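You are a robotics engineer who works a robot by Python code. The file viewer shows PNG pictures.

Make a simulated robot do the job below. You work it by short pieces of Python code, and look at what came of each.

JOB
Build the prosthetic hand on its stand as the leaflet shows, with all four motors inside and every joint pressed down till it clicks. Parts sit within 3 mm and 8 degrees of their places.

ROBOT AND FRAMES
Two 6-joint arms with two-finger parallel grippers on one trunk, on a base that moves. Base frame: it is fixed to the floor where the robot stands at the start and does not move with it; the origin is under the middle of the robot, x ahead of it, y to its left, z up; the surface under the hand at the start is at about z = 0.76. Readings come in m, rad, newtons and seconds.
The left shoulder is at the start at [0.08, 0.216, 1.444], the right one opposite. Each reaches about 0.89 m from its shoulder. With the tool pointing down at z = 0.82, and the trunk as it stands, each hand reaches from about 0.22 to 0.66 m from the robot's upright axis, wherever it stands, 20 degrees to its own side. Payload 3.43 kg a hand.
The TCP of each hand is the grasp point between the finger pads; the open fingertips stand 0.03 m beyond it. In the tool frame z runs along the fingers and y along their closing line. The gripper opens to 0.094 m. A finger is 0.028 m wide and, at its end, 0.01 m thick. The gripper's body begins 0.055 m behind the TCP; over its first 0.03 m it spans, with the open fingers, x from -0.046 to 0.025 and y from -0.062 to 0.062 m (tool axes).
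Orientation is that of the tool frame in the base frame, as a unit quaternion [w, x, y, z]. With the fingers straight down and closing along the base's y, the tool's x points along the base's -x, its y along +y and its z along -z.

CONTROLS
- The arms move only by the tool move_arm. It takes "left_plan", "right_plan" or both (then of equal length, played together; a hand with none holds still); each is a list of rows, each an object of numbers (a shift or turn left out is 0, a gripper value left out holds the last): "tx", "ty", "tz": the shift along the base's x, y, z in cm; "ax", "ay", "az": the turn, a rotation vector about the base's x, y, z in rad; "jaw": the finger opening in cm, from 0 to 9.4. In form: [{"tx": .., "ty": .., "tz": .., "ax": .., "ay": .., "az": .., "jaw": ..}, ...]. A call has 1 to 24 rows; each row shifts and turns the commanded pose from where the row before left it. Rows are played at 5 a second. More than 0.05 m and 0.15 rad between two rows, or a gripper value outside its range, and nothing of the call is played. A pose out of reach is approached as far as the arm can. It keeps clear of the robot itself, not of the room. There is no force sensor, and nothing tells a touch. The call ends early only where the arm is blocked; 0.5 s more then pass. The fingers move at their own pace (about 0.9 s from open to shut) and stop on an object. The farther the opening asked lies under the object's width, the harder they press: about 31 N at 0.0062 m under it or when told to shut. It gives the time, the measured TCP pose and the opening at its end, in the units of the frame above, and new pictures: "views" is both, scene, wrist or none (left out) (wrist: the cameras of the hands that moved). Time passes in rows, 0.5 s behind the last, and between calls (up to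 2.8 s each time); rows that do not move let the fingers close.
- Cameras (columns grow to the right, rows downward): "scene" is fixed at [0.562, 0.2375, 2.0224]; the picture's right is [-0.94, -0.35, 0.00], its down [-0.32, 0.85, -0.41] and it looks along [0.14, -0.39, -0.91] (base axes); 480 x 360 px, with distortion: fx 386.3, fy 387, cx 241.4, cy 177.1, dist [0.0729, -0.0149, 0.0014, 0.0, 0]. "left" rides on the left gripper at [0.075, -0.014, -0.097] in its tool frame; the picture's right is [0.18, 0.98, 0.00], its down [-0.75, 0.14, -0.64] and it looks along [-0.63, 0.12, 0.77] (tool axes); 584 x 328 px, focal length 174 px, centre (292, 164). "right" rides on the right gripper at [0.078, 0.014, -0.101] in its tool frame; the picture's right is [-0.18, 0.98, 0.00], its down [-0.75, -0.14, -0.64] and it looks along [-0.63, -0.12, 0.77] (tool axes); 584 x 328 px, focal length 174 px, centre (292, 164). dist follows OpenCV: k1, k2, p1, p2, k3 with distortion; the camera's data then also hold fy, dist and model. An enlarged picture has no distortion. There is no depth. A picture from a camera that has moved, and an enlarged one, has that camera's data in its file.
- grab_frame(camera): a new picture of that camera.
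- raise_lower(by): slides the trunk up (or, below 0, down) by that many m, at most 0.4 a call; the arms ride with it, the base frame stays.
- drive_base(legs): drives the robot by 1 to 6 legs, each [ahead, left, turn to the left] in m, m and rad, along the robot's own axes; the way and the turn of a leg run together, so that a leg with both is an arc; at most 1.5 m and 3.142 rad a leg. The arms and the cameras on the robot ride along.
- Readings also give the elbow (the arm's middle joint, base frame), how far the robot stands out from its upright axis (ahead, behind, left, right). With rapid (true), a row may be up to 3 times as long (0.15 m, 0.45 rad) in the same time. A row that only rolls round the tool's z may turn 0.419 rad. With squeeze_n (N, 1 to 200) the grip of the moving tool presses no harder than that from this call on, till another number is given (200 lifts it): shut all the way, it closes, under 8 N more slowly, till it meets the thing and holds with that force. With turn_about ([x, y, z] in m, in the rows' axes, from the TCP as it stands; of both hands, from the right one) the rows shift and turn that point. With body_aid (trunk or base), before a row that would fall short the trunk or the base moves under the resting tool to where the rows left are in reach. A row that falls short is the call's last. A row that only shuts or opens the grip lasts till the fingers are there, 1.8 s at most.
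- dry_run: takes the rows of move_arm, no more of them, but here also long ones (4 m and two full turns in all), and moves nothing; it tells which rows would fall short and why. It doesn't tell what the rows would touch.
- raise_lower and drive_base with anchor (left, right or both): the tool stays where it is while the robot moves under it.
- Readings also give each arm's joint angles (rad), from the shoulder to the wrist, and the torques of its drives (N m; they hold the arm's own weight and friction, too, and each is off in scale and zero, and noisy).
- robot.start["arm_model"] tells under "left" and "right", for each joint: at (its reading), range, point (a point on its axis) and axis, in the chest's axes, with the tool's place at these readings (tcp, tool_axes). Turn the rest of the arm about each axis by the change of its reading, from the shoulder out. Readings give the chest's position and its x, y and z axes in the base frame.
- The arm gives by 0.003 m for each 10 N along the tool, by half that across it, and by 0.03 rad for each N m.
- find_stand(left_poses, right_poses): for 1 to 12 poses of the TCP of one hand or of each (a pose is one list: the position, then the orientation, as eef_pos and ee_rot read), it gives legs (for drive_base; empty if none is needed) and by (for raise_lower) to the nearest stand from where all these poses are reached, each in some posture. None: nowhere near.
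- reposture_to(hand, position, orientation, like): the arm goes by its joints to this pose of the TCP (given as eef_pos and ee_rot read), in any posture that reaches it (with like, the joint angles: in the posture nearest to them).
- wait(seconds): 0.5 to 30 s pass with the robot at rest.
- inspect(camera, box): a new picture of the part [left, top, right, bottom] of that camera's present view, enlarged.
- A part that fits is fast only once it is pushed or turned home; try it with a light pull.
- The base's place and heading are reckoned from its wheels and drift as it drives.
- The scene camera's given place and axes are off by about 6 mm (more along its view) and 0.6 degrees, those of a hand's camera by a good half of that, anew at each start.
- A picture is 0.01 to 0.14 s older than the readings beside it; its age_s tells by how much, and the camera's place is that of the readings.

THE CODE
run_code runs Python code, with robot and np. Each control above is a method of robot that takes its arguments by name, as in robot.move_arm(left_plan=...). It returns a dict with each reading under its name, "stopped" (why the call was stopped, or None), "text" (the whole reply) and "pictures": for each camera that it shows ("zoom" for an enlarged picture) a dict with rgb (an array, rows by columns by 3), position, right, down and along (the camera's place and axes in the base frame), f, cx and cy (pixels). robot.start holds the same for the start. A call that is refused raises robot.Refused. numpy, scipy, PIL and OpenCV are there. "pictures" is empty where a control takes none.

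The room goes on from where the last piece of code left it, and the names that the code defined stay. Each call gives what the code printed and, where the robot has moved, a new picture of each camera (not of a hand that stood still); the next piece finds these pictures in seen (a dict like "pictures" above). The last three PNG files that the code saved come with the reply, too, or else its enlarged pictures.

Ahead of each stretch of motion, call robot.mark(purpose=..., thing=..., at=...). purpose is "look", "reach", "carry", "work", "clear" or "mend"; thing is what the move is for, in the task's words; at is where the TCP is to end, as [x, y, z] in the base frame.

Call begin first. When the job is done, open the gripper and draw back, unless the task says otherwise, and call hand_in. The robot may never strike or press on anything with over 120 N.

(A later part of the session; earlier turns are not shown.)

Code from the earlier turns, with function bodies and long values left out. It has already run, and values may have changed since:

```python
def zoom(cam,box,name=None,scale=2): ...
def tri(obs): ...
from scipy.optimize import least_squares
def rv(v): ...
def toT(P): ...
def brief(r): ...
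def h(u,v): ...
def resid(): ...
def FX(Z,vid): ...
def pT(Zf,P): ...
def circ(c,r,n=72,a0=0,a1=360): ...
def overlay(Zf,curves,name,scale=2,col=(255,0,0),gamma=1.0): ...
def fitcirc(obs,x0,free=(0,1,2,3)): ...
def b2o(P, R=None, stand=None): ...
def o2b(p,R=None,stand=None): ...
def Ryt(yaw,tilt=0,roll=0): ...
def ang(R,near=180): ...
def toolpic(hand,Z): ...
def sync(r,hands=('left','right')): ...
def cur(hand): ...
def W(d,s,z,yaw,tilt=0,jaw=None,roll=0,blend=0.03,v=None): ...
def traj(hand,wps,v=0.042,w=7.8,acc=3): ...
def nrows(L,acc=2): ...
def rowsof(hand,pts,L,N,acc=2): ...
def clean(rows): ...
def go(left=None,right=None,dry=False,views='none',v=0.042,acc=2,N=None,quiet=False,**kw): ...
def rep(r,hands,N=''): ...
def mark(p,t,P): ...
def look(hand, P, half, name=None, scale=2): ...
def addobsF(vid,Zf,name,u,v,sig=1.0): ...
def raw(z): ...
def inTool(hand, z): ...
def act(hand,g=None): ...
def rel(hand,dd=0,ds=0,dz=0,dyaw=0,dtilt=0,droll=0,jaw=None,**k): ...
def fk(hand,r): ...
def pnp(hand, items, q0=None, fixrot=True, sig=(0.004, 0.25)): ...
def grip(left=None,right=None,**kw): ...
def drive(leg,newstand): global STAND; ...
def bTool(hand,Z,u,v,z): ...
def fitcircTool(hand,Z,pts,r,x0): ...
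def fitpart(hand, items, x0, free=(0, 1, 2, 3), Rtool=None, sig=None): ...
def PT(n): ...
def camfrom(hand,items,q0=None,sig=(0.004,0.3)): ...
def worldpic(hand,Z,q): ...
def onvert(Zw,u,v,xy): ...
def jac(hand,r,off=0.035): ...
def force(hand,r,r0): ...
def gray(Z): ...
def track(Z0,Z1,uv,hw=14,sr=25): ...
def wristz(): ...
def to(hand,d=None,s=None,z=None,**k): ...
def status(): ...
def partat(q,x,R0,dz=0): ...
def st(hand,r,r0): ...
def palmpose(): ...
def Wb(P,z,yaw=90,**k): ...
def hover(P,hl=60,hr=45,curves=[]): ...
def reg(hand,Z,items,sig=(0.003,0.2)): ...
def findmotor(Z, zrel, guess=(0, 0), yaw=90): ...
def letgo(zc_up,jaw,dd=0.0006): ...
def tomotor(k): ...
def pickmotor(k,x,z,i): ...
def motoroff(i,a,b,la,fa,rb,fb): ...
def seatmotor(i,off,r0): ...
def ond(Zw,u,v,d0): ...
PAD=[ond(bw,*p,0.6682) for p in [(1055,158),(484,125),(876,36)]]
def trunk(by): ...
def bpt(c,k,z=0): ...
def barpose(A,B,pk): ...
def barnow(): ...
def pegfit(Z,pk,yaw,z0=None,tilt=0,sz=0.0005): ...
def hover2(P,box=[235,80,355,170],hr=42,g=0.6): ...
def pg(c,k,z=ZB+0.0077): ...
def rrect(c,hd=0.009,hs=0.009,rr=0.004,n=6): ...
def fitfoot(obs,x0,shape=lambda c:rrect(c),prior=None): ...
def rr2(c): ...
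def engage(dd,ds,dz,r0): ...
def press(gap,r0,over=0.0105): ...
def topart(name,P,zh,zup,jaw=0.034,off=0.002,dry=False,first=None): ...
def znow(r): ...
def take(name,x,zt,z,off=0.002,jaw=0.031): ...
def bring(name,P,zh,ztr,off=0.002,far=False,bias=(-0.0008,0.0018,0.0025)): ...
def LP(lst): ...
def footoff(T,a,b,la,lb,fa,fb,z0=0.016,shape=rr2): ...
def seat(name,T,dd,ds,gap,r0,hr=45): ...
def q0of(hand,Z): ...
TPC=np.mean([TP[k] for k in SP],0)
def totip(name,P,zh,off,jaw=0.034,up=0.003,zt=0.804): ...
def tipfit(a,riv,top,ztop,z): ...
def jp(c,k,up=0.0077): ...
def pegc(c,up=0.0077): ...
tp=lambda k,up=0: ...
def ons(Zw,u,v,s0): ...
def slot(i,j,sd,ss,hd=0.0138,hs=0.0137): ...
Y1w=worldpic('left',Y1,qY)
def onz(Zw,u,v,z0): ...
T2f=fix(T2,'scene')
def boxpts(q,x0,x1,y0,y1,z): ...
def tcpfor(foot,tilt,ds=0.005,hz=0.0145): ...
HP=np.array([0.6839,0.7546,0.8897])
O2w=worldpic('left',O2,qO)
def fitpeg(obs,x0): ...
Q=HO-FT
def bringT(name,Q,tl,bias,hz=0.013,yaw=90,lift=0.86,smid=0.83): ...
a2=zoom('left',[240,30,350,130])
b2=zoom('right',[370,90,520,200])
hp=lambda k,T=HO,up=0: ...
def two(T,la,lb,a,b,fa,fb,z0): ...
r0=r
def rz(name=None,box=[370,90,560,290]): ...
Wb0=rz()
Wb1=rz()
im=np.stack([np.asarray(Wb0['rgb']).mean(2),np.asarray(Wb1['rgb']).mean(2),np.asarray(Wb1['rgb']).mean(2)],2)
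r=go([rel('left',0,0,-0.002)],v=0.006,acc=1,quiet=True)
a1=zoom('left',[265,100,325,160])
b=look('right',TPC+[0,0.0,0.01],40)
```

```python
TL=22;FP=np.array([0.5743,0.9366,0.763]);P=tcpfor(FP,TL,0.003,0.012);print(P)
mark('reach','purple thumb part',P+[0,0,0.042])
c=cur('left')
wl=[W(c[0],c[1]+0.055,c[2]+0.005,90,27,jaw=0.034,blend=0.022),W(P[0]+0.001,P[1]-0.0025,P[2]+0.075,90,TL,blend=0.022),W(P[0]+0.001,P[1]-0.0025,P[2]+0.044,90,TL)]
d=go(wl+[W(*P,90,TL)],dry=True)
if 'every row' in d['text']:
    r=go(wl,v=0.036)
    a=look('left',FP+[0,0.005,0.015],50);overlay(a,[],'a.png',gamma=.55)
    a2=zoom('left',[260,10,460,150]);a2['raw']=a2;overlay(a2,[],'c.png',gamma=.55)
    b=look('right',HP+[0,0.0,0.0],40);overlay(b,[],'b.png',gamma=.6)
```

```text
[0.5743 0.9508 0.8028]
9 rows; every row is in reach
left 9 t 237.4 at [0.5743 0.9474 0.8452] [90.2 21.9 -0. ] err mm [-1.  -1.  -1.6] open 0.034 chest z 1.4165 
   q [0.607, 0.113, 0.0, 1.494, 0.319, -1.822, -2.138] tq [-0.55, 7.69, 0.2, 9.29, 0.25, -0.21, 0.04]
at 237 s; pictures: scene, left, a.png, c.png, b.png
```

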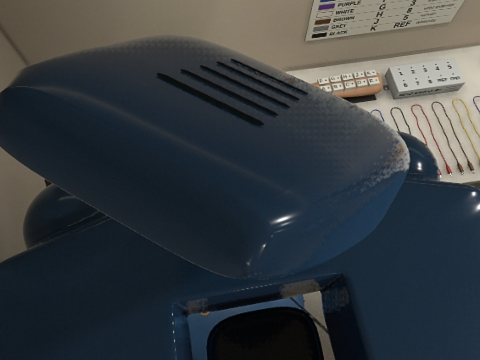

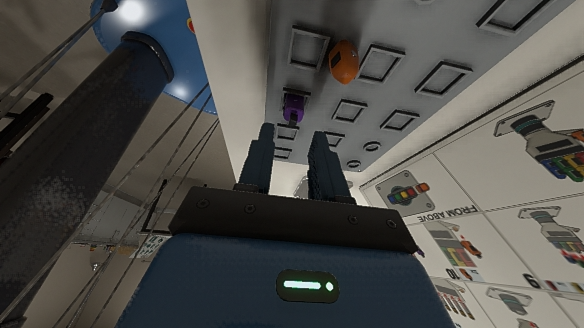

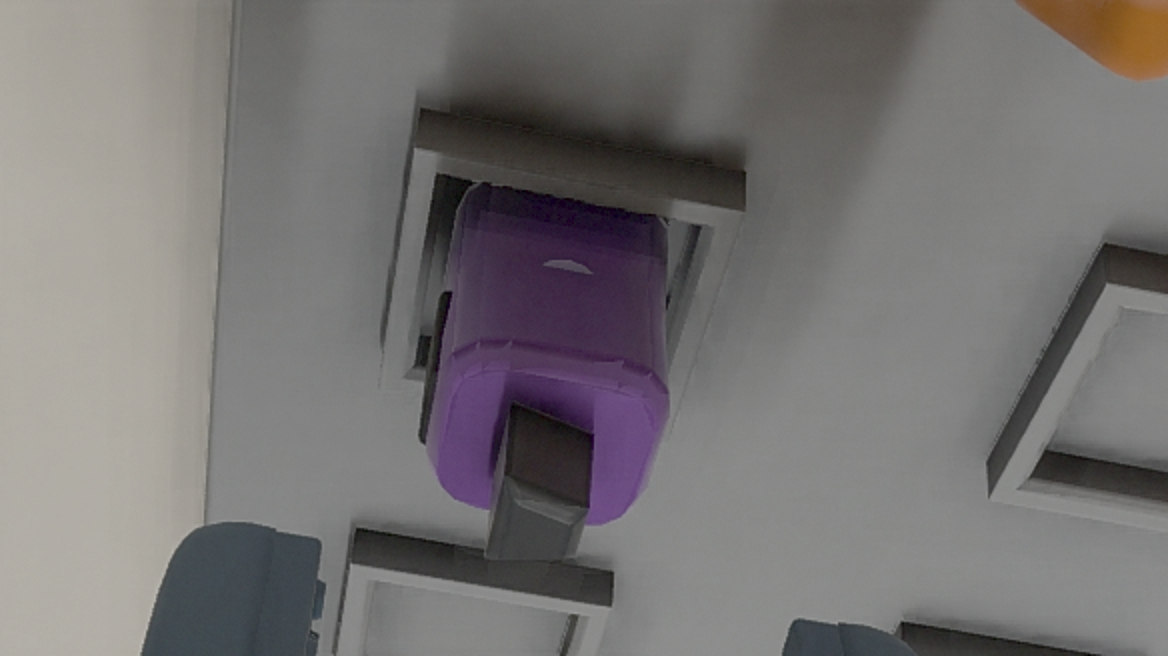

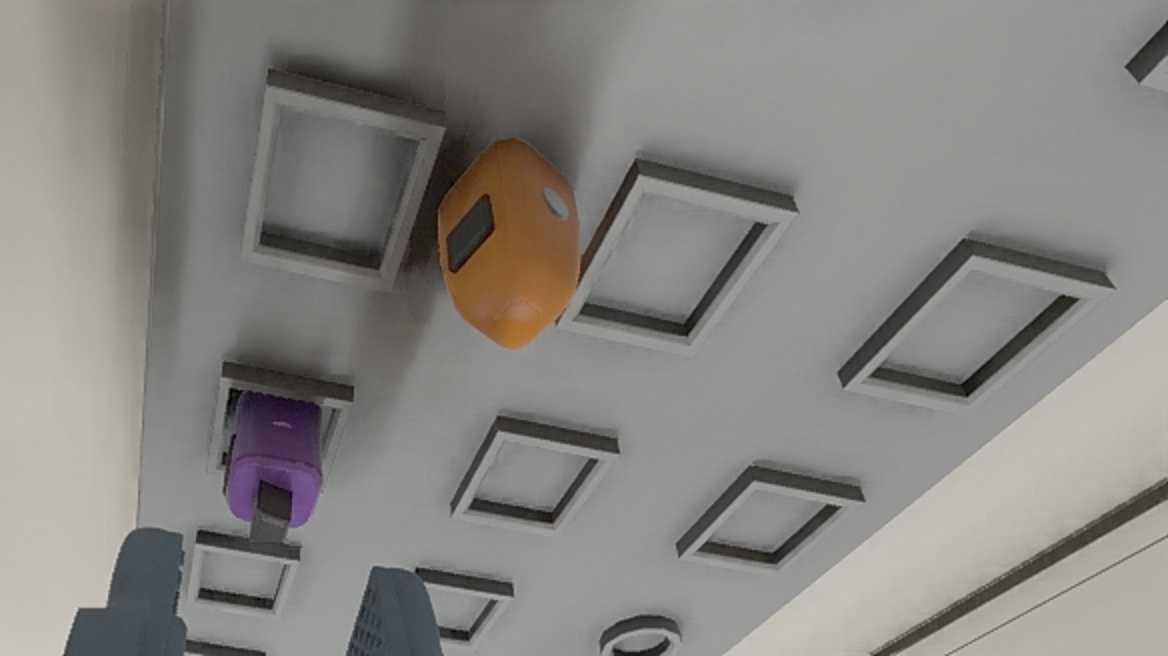

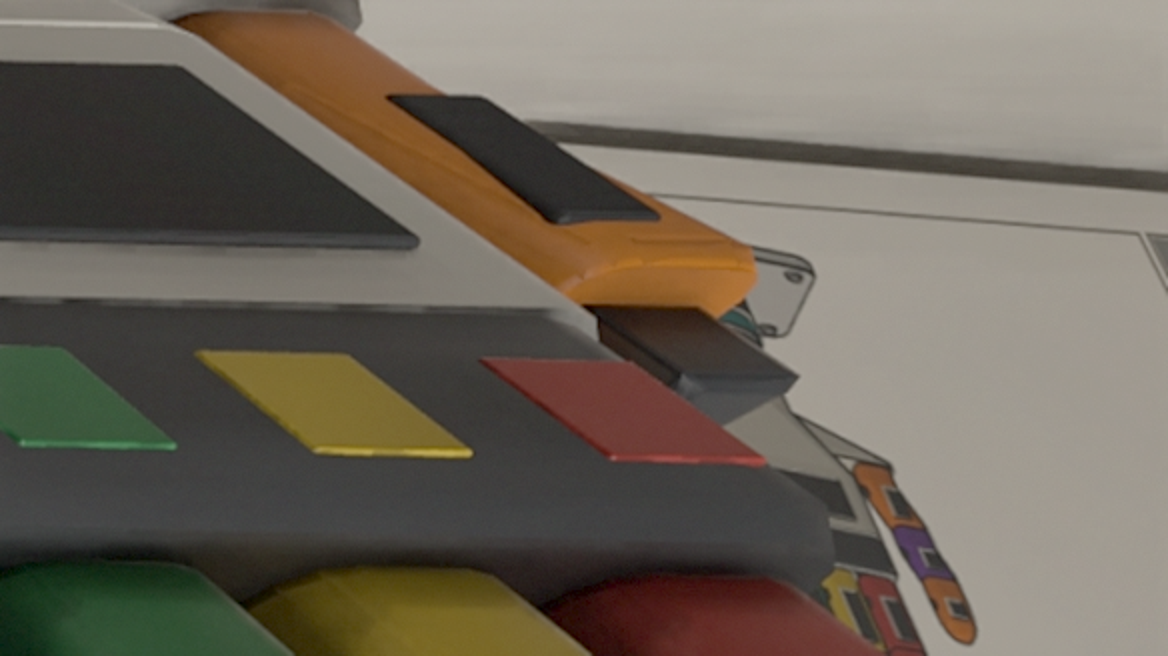

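```python
it=[(a,slot(0,2,-1,1),414,147),(a,slot(0,2,1,1),746,212),(a,slot(0,2,-1,-1),379,386),(a,slot(0,1,-1,1),351,563),(a,slot(0,1,1,1),612,607),(a,slot(1,2,-1,1),1106,283),(a,slot(1,2,-1,-1),990,499),
 (a2,slot(0,3,-1,1),266,85),(a2,slot(0,3,1,1),446,128),(a2,slot(0,3,1,-1),390,291),(a2,slot(0,3,-1,-1),241,258),(a2,slot(1,3,-1,1),639,173),(a2,slot(1,3,1,1),799,212),(a2,slot(1,3,1,-1),692,354),(a2,slot(2,3,-1,1),971,254),(a2,slot(2,3,1,1),1116,289),(a2,slot(2,3,-1,-1),842,389)]
qP,e=pnp('left',it,act('left',a['raw']),sig=(0.003,0.2));print(qP,e,cur('left'),'need',P-qP[:3])
aw=worldpic('left',a,qP)
obs=[(aw,k,p) for k,p in [('FL0',(512,403)),('BL0',(594,434)),('FL',(504,474)),('BL',(590,508)),('FR',(485,559)),('BR',(575,557))]]+[(O2w,k,p) for k,p in [('FL0',(415,531)),('BL0',(474,551)),('FL',(393,572)),('BL',(458,592)),('FR',(423,622)),('BR',(476,620))]]
print(fitpeg(obs,[0.5745,0.9411,0.7969,0]))
P3=zoom('left',[315,32,375,92]);P3w=worldpic('left',P3,qP);overlay(P3,[],'a.png',gamma=.55);
```

```text
[ 0.575   0.9503  0.8432 90.344  21.976   0.0278] 1.7 [ 0.5753  0.9483  0.8468 90.     22.      0.      0.034 ] need [-0.0007  0.0006 -0.0404]
(array([ 0.5742,  0.941 ,  0.7963, -0.7823]), np.float64(3.1))
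at 237 s; pictures: a.png
```

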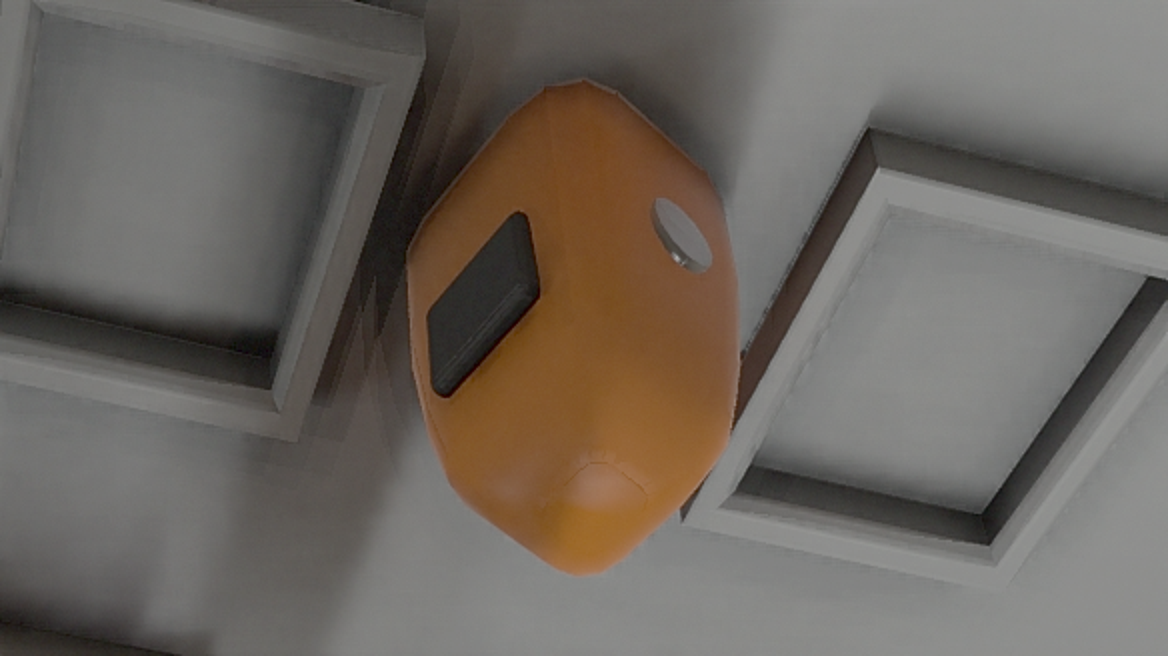

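```python
mark('reach','purple thumb part',P)
r=go([rel('left',-0.0004,0.0,-0.0400,jaw=0.031)],v=0.02,quiet=True)
pre=zoom('left',[260,70,400,175]);pre['raw']=pre
r=grip(left=0);rep(r,['left'])
H=zoom('left',[260,70,400,175]);H['raw']=H;overlay(H,[],'c.png',gamma=.5);overlay(pre,[],'a.png',gamma=.5);
```

```text
left opening 0.0179 t 239.6 None
left  t 239.6 at [0.5737 0.9469 0.8044] [90.  22.1 -0.4] err mm [-1.2 -1.4 -2.4] open 0.0179 chest z 1.4165 
   q [0.609, 0.129, 0.0, 1.347, 0.316, -1.693, -2.183] tq [-0.07, 8.75, 0.48, 8.64, 0.23, -0.03, 0.03]
at 240 s; pictures: scene, left, c.png, a.png
```

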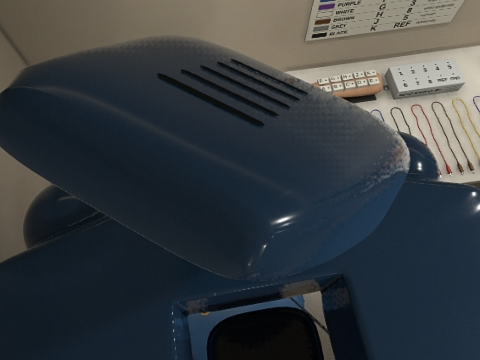

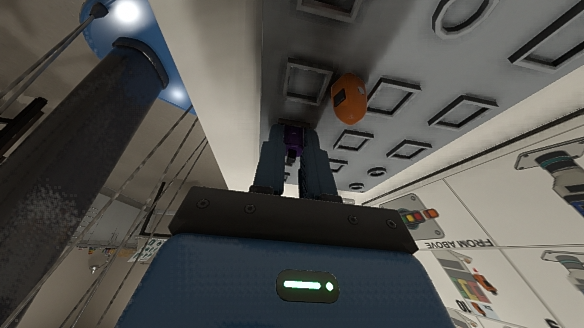

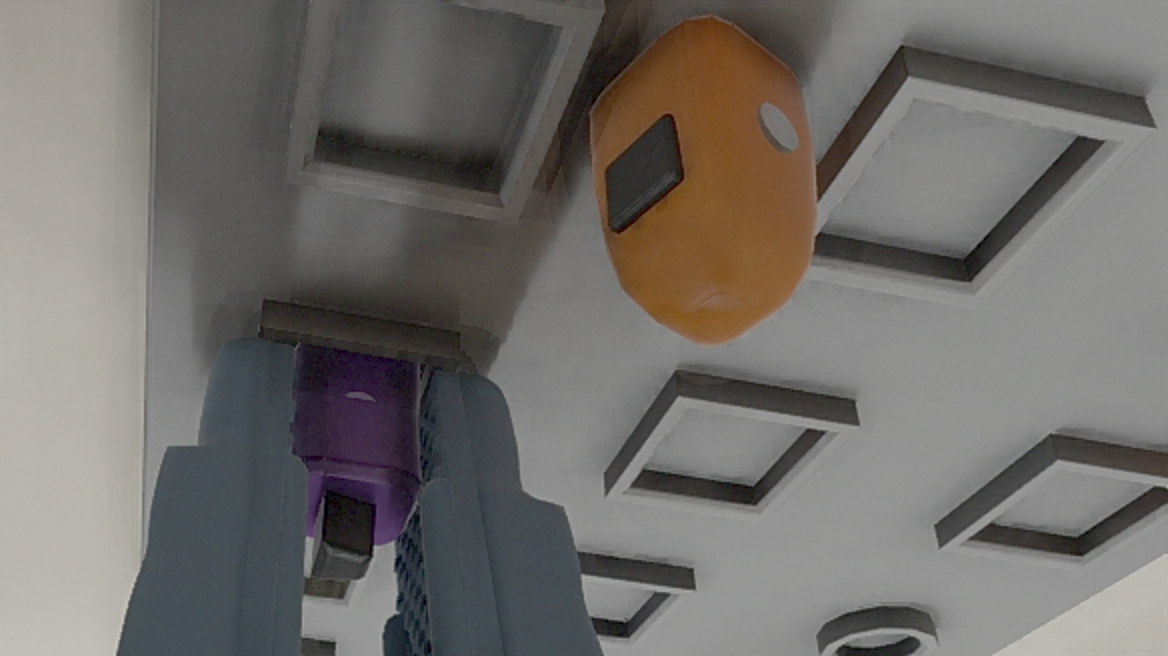

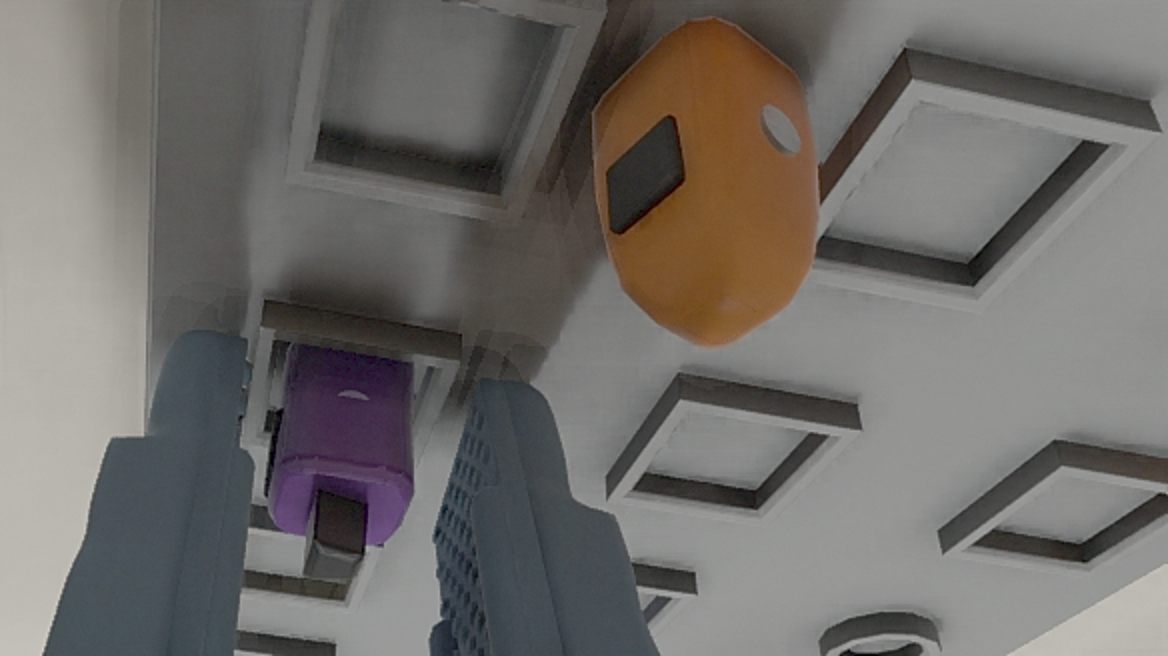

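```python
it=[(pre,slot(0,2,-1,1),261,326),(pre,slot(0,2,1,1),461,361),(pre,slot(0,3,-1,-1),286,181),(pre,slot(0,3,1,-1),521,222),(pre,slot(1,3,-1,1),913,80),(pre,slot(1,3,1,1),1162,132),(pre,slot(1,3,1,-1),977,311),(pre,slot(1,2,-1,1),681,398),(pre,slot(1,2,1,1),861,431),(pre,slot(1,2,-1,-1),608,500),(pre,slot(2,2,-1,1),1061,465),(pre,slot(2,2,-1,-1),944,555)]
qG,e=pnp('left',it,act('left',pre),sig=(0.003,0.2));print(qG,e,cur('left'))
PGw=worldpic('left',pre,qG)
FT=FP+[0.0012,0,0]-qG[:3];print('foot-tcp',FT)
HP=np.array([0.6839,0.7547,0.8893]);Q=HP-FT;print(Q)
assert abs(FT[1]+0.014)<0.004 and abs(FT[2]+0.04)<0.004
r=bringT('purple thumb part',Q,TL,np.array([0.001,-0.0018,0.0036]),hz=0.0125,lift=0.87)
a1=zoom('left',[265,100,325,140]);a1['raw']=a1;overlay(a1,[],'a.png',gamma=.5)
a2=zoom('left',[240,20,350,130]);a2['raw']=a2;overlay(a2,[],'c.png',gamma=.7)
b=look('right',HP+[0,0.0,0.0],40);overlay(b,[],'b.png',gamma=.6)
b2=zoom('right',[370,90,520,200]);b2['raw']=b2
```

```text
[ 0.5748  0.9497  0.8026 90.2956 22.0958  0.1332] 1.5 [ 0.5749  0.9483  0.8068 90.     22.      0.      0.    ]
foot-tcp [ 0.0007 -0.0131 -0.0396]
[0.6832 0.7678 0.9289]
11 rows; every row is in reach
left 11 t 242.1 at [0.6814 0.7637 0.9425] [90.  21.8 -0.3] err mm [-2.7 -2.3 -2.5] open 0.0179 chest z 1.4165 
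   q [0.094, 0.23, 0.0, 1.651, 0.401, -1.892, -1.548] tq [-0.13, 9.9, 0.59, 9.48, 0.22, 0.07, 0.0]
at 242 s; pictures: scene, left, a.png, c.png, b.png
```

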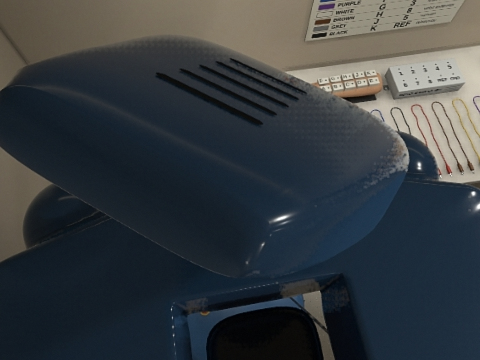

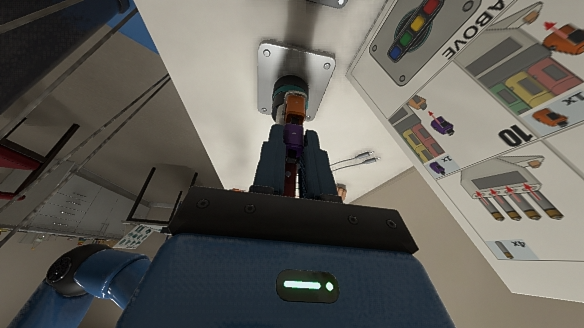

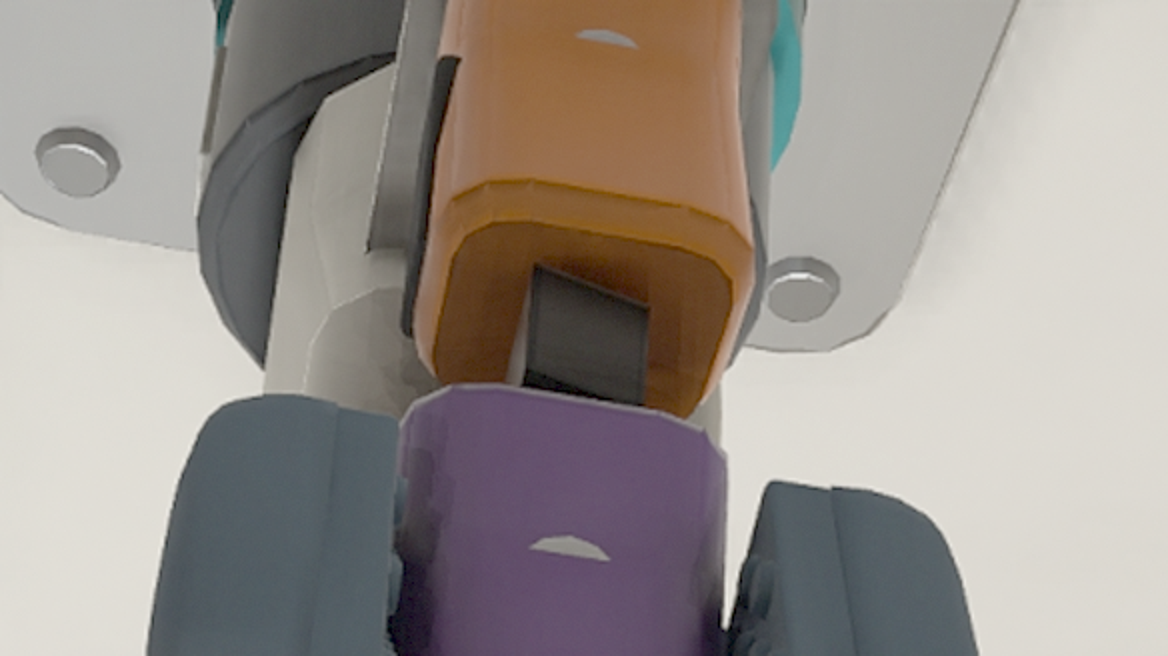

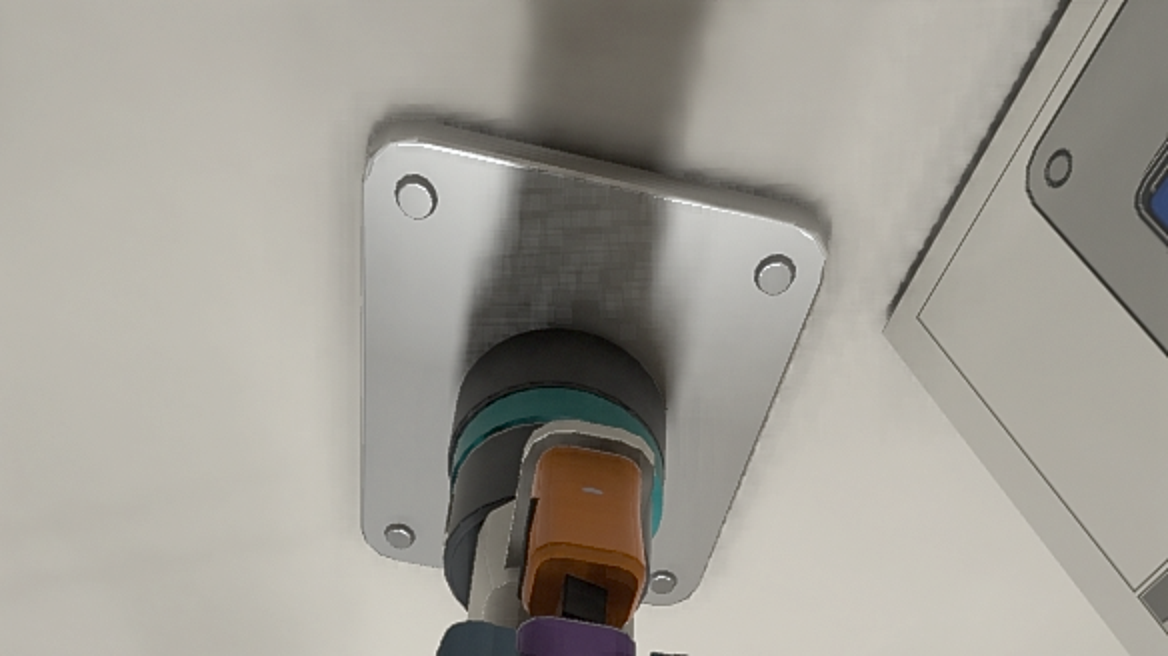

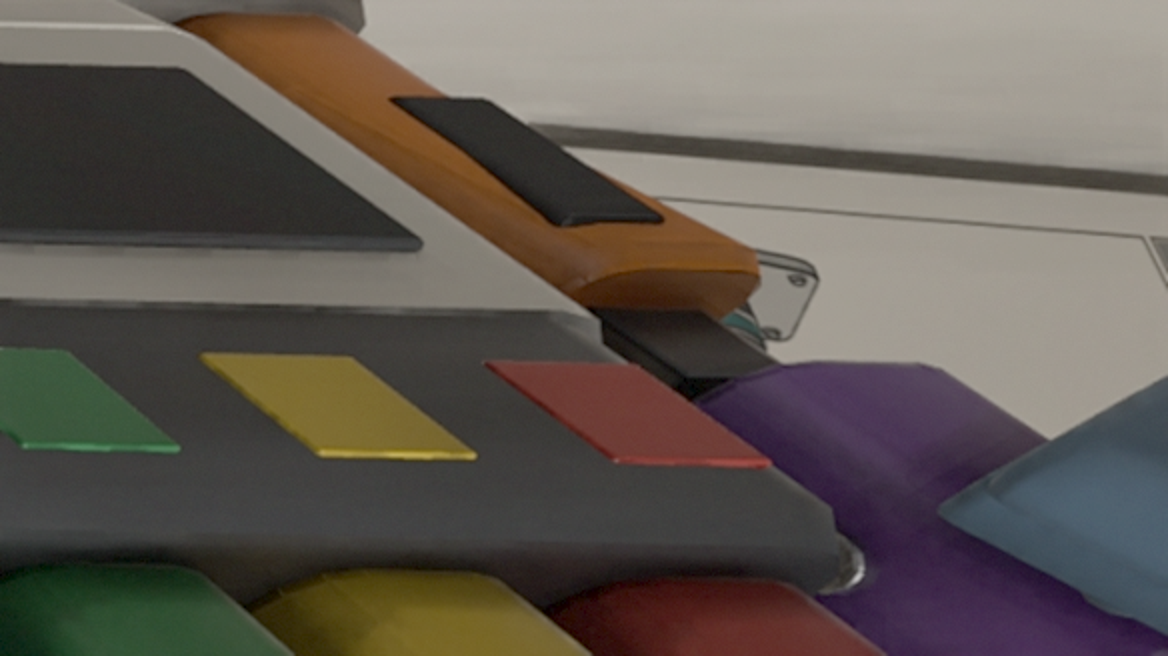

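```python
la=[(a1,hp('FL',HP),536,262),(a1,hp('BL',HP),650,307),(a1,PT('sFR'),76,170),(a1,PT('sBR'),802,295),(a2,PT('sFL'),416,201),(a2,PT('sBL'),775,278)]
lb=[(b,hp('FL',HP),701,310),(b,hp('FR',HP),601,309),(b,hp('FR',HP,0.0077),686,378),(b2,PT('sFR'),349,132),(b2,PT('sFL'),727,141),(b2,PT('sBR'),235,379)]
off,aw,bw,ql=two(HP,la,lb,a1,b,[(500,385),(625,404),(455,385),(417,401),(668,413),(708,432)],[(815,361),(905,363),(770,368),(725,383),(700,402),(935,368)],0.013)
overlay(aw,[rr2(HP+off),rr2(HP),hp('FL',HP)[None],hp('BL',HP)[None]],'a.png',gamma=.5);overlay(bw,[rr2(HP+off),rr2(HP),hp('FL',HP)[None],PAD[0][None],PAD[2][None]],'b.png',gamma=.6);
```

```text
tool [ 0.6827  0.7661  0.9416 89.9672 21.8714 -0.3001] 0.8 4.3 
off [-0.8 -1.3 11.8] [0.  0.2 0.  0.9 1.1 0.7 0.  0.7 0.1 0.1 0.1 0.8] foot-tcp [  0.4 -12.7 -40.5]
at 242 s; pictures: a.png, b.png
```

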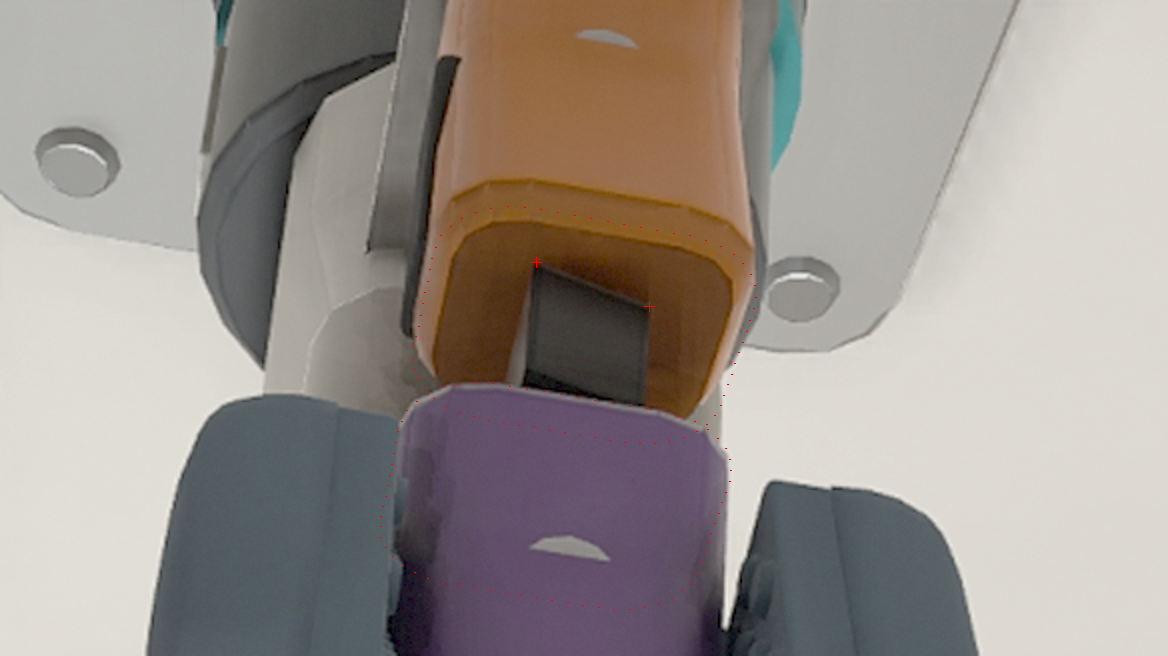

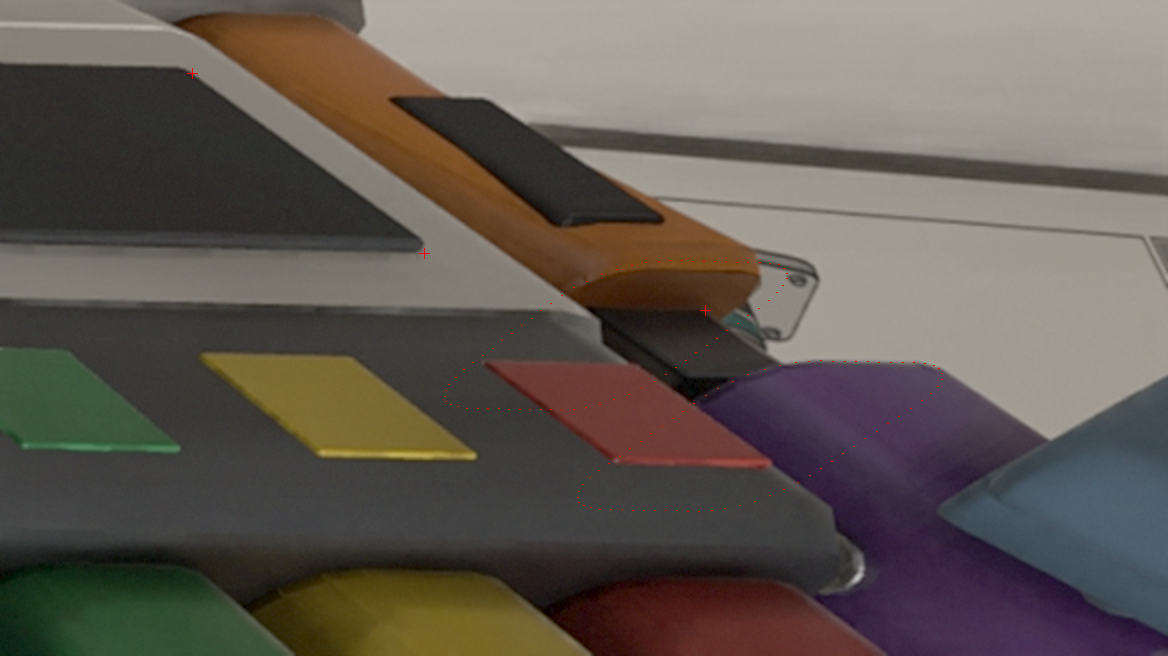

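```python
r0=r;mark('carry','purple thumb part',Q)
r=go([rel('left',0.0004,0.0005,-0.0015,blend=0.001),rel('left',0.0004,0.0005,-0.0072)],v=0.006,acc=1,quiet=True);F=st('left',r,r0)
a1=zoom('left',[265,100,325,140]);a1['raw']=a1;overlay(a1,[],'a.png',gamma=.5)
b=look('right',HP+[0,0.0,0.0],40);overlay(b,[],'b.png',gamma=.6);
```

```text
cmd [0.6846 0.7665 0.9378] read [0.683  0.7658 0.9359] F [ 0.1 -0.6 -0.7] open 0.0179 [-0.21, 10.19, 0.45, 9.78, 0.09, 0.04, -0.03]
at 243 s; pictures: scene, left, a.png, b.png
```

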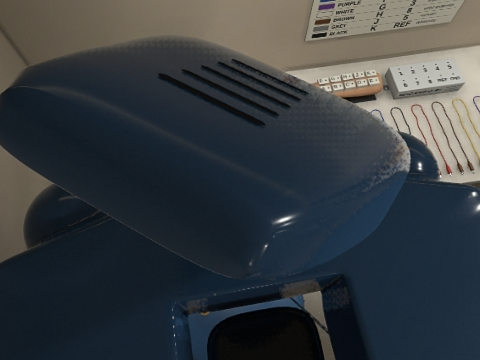

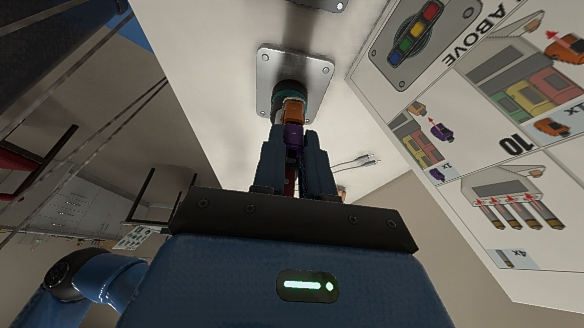

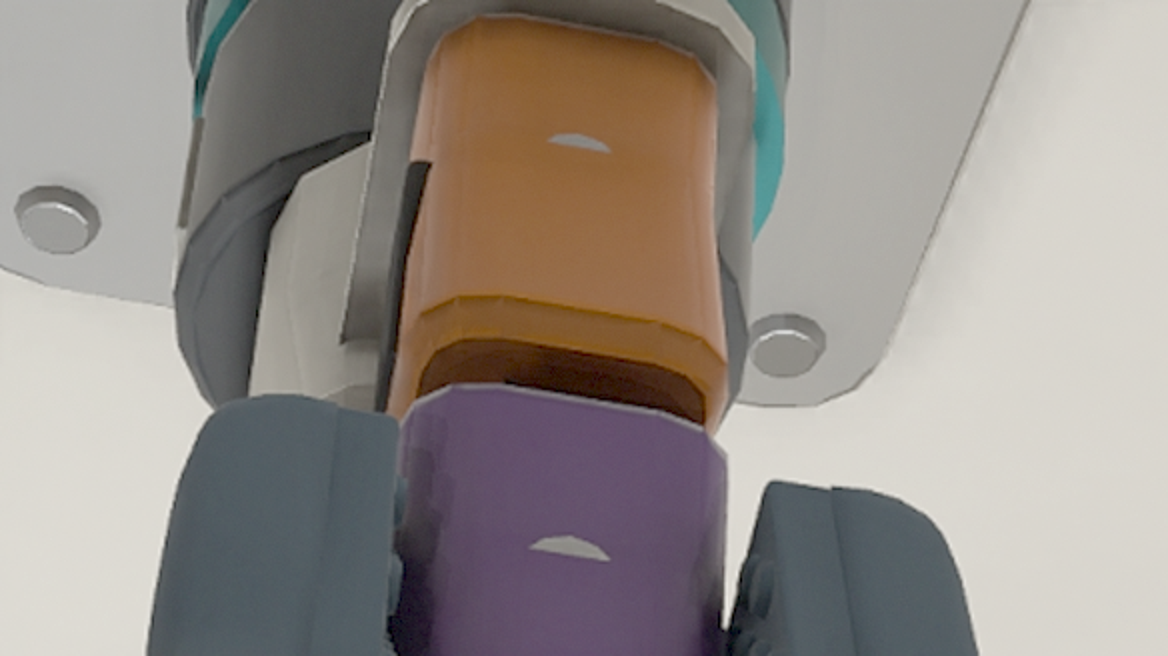

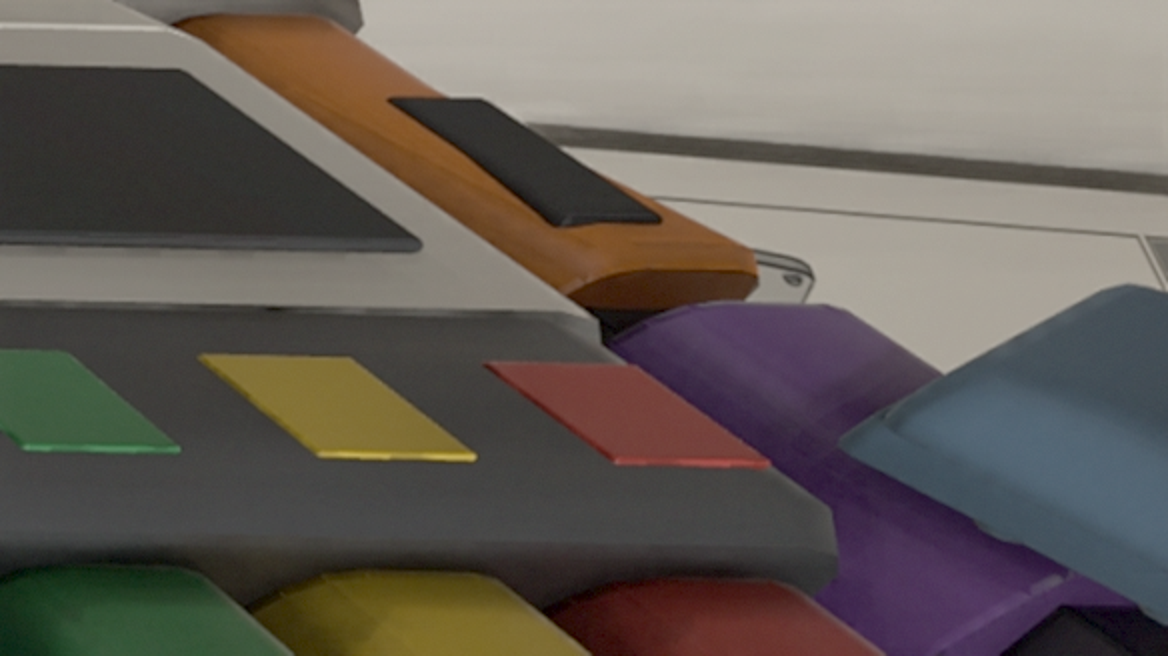

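```python
mark('work','purple thumb part',Q)
r,F=press(0.0042,r0,over=0.0112)
a1=zoom('left',[265,100,325,140]);a1['raw']=a1;overlay(a1,[],'a.png',gamma=.5)
b=look('right',HP+[0,0.0,0.0],40);overlay(b,[],'b.png',gamma=.6);
```

```text
cmd [0.6836 0.7665 0.9224] read [0.682  0.7655 0.9301] F [-1.1  1.1 26.4] open 0.0179 [0.44, 2.63, 1.0, -1.07, -1.64, 0.05, -0.12]
at 244 s; pictures: scene, left, a.png, b.png
```

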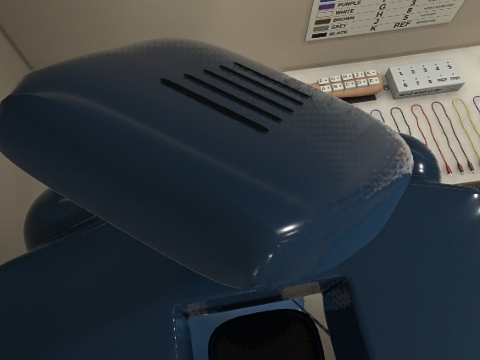

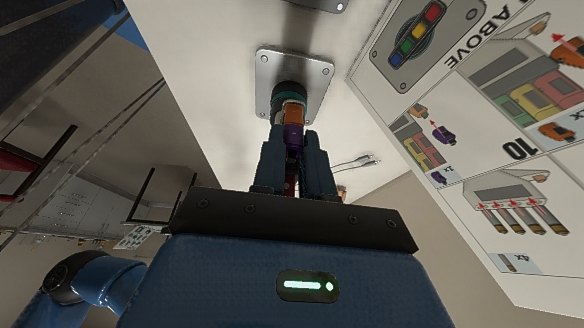

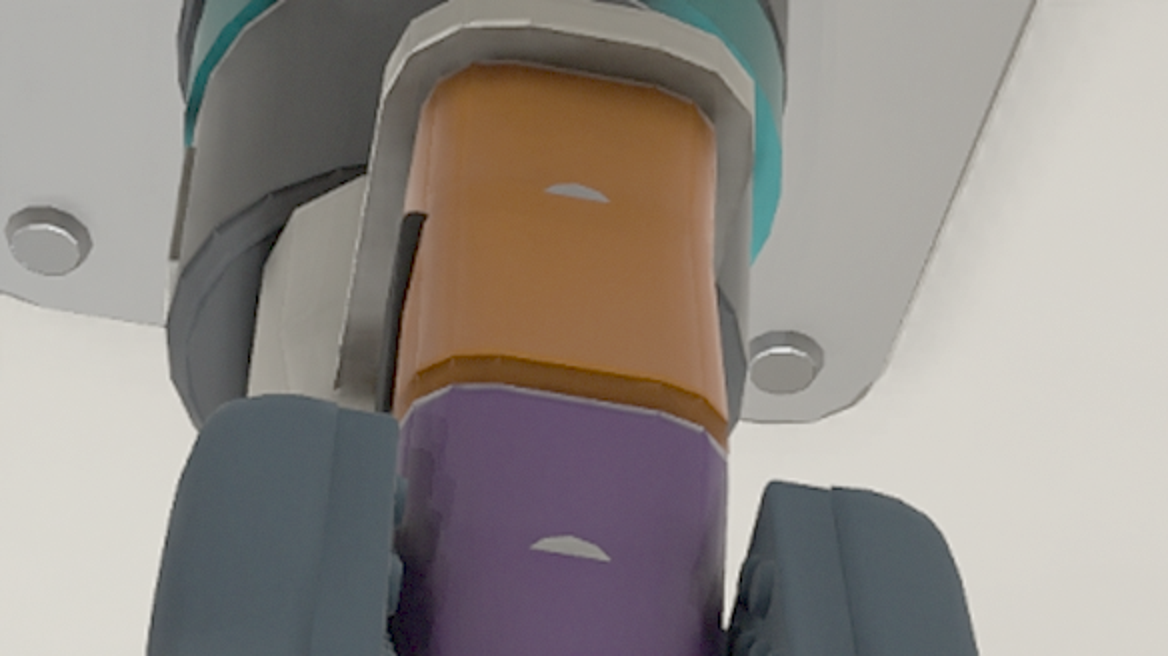

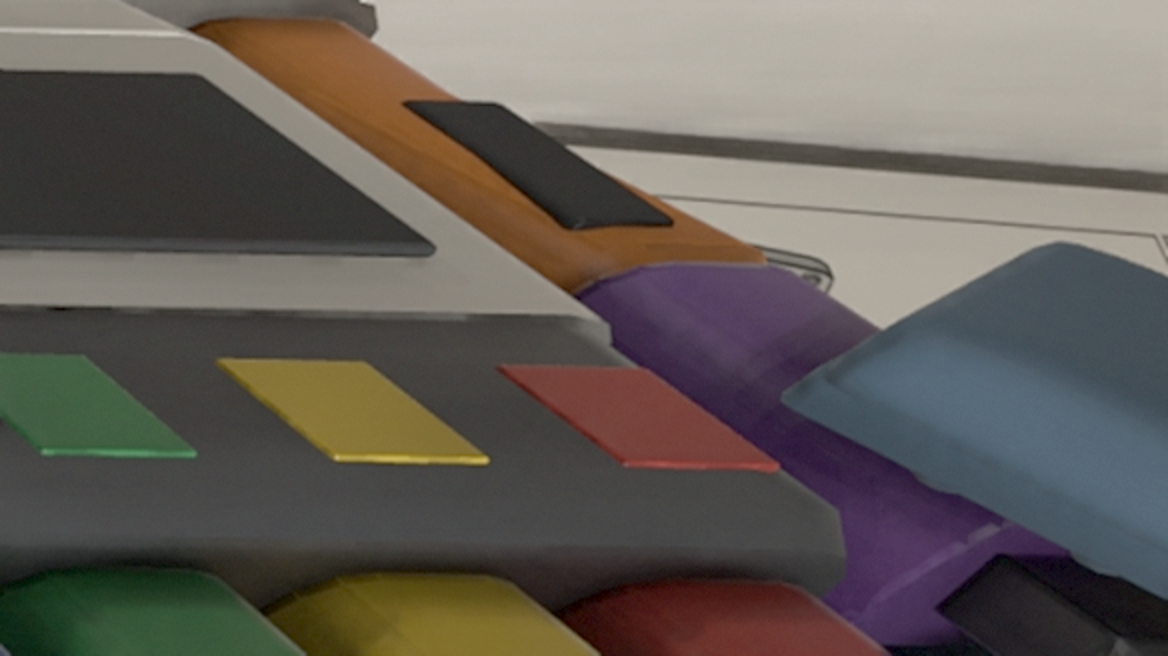

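```python
mark('clear','purple thumb part',Q)
letgo(0.0098,0.031,0.0007)
def rrY(x,z=0.763):
    L=rr2(np.zeros(3));return L@rv([0,0,np.radians(x[2])]).T+[x[0],x[1],z]
def cdist(Zw,c,pts):
    L=pT(Zw,c);out=[]
    for p in pts:
        p=np.array(h(*p));A=L[:-1];D=L[1:]-A;t=np.clip(((p-A)*D).sum(1)/((D*D).sum(1)+1e-9),0,1);out.append(np.linalg.norm(A+D*t[:,None]-p,axis=1).min())
    return out
obs=[(P3w,[(583,80),(618,92),(660,131),(705,172),(545,88),(485,153),(425,220),(408,250)]),(Y1w,[(573,55),(555,59),(600,64),(640,87),(678,110),(689,135),(525,80)]),(PGw,[(708,17),(735,26),(795,70),(685,22),(640,62),(600,100)])]
s=least_squares(lambda x:sum([cdist(Zw,rrY(x),p) for Zw,p in obs],[]),[0.603,0.99,-25],x_scale=[.001,.001,1],diff_step=1e-5);xt=s.x;print(xt,np.round(s.fun,1))
for nm,o in [('pad top L',[(P3w,(540,292)),(PGw,(686,178))]),('pad top R',[(P3w,(445,397)),(PGw,(620,234))]),('pad bot L',[(P3w,(523,212)),(PGw,(672,115))]),('pad bot R',[(P3w,(427,316)),(PGw,(607,172))]),('rivet',[(P3w,(684,232)),(O2w,(557,82)),(Y1w,(591,112))]),('top',[(P3w,(594,505)),(O2w,(498,266)),(Y1w,(512,226))])]:
    X,e=tri([(Z,*h(*p)) for Z,p in o]);X=toT(X);print(nm,X,e,np.round(rv([0,0,-np.radians(xt[2])])@(X-[xt[0],xt[1],0.763])*1000,1))
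overlay(P3w,[rrY(xt)],'a.png',gamma=.55);overlay(Y1w,[rrY(xt)],'b.png',gamma=.55);overlay(T2f,[rrY(xt)],'c.png',gamma=.7);
```

```text
left opening 0.0311 t 245.7 None
[  0.6031   0.9917 -22.1376] [0.6 0.9 0.1 0.6 1.1 3.  0.6 1.  0.7 1.4 0.2 0.3 0.8 0.5 6.5 0.9 0.5 1.2 0.8 0.2 1. ]
pad top L [0.5971 0.9984 0.7823] [0.0, 0.0] [-8.1  3.9 19.3]
pad top R [0.5938 0.9905 0.7823] [0.0, 0.0] [-8.1 -4.7 19.3]
pad bot L [0.5963 0.9985 0.7738] [0.1, 0.1] [-8.8  3.7 10.8]
pad bot R [0.5927 0.9908 0.7741] [0.0, 0.0] [-9.3 -4.8 11.1]
rivet [0.6067 1.0002 0.7751] [0.0, 0.2, 0.2] [ 0.2  9.2 12.1]
top [0.603  0.992  0.7923] [0.4, 0.2, 0.2] [-0.1  0.2 29.3]
at 246 s; pictures: scene, left, a.png, b.png, c.png
```

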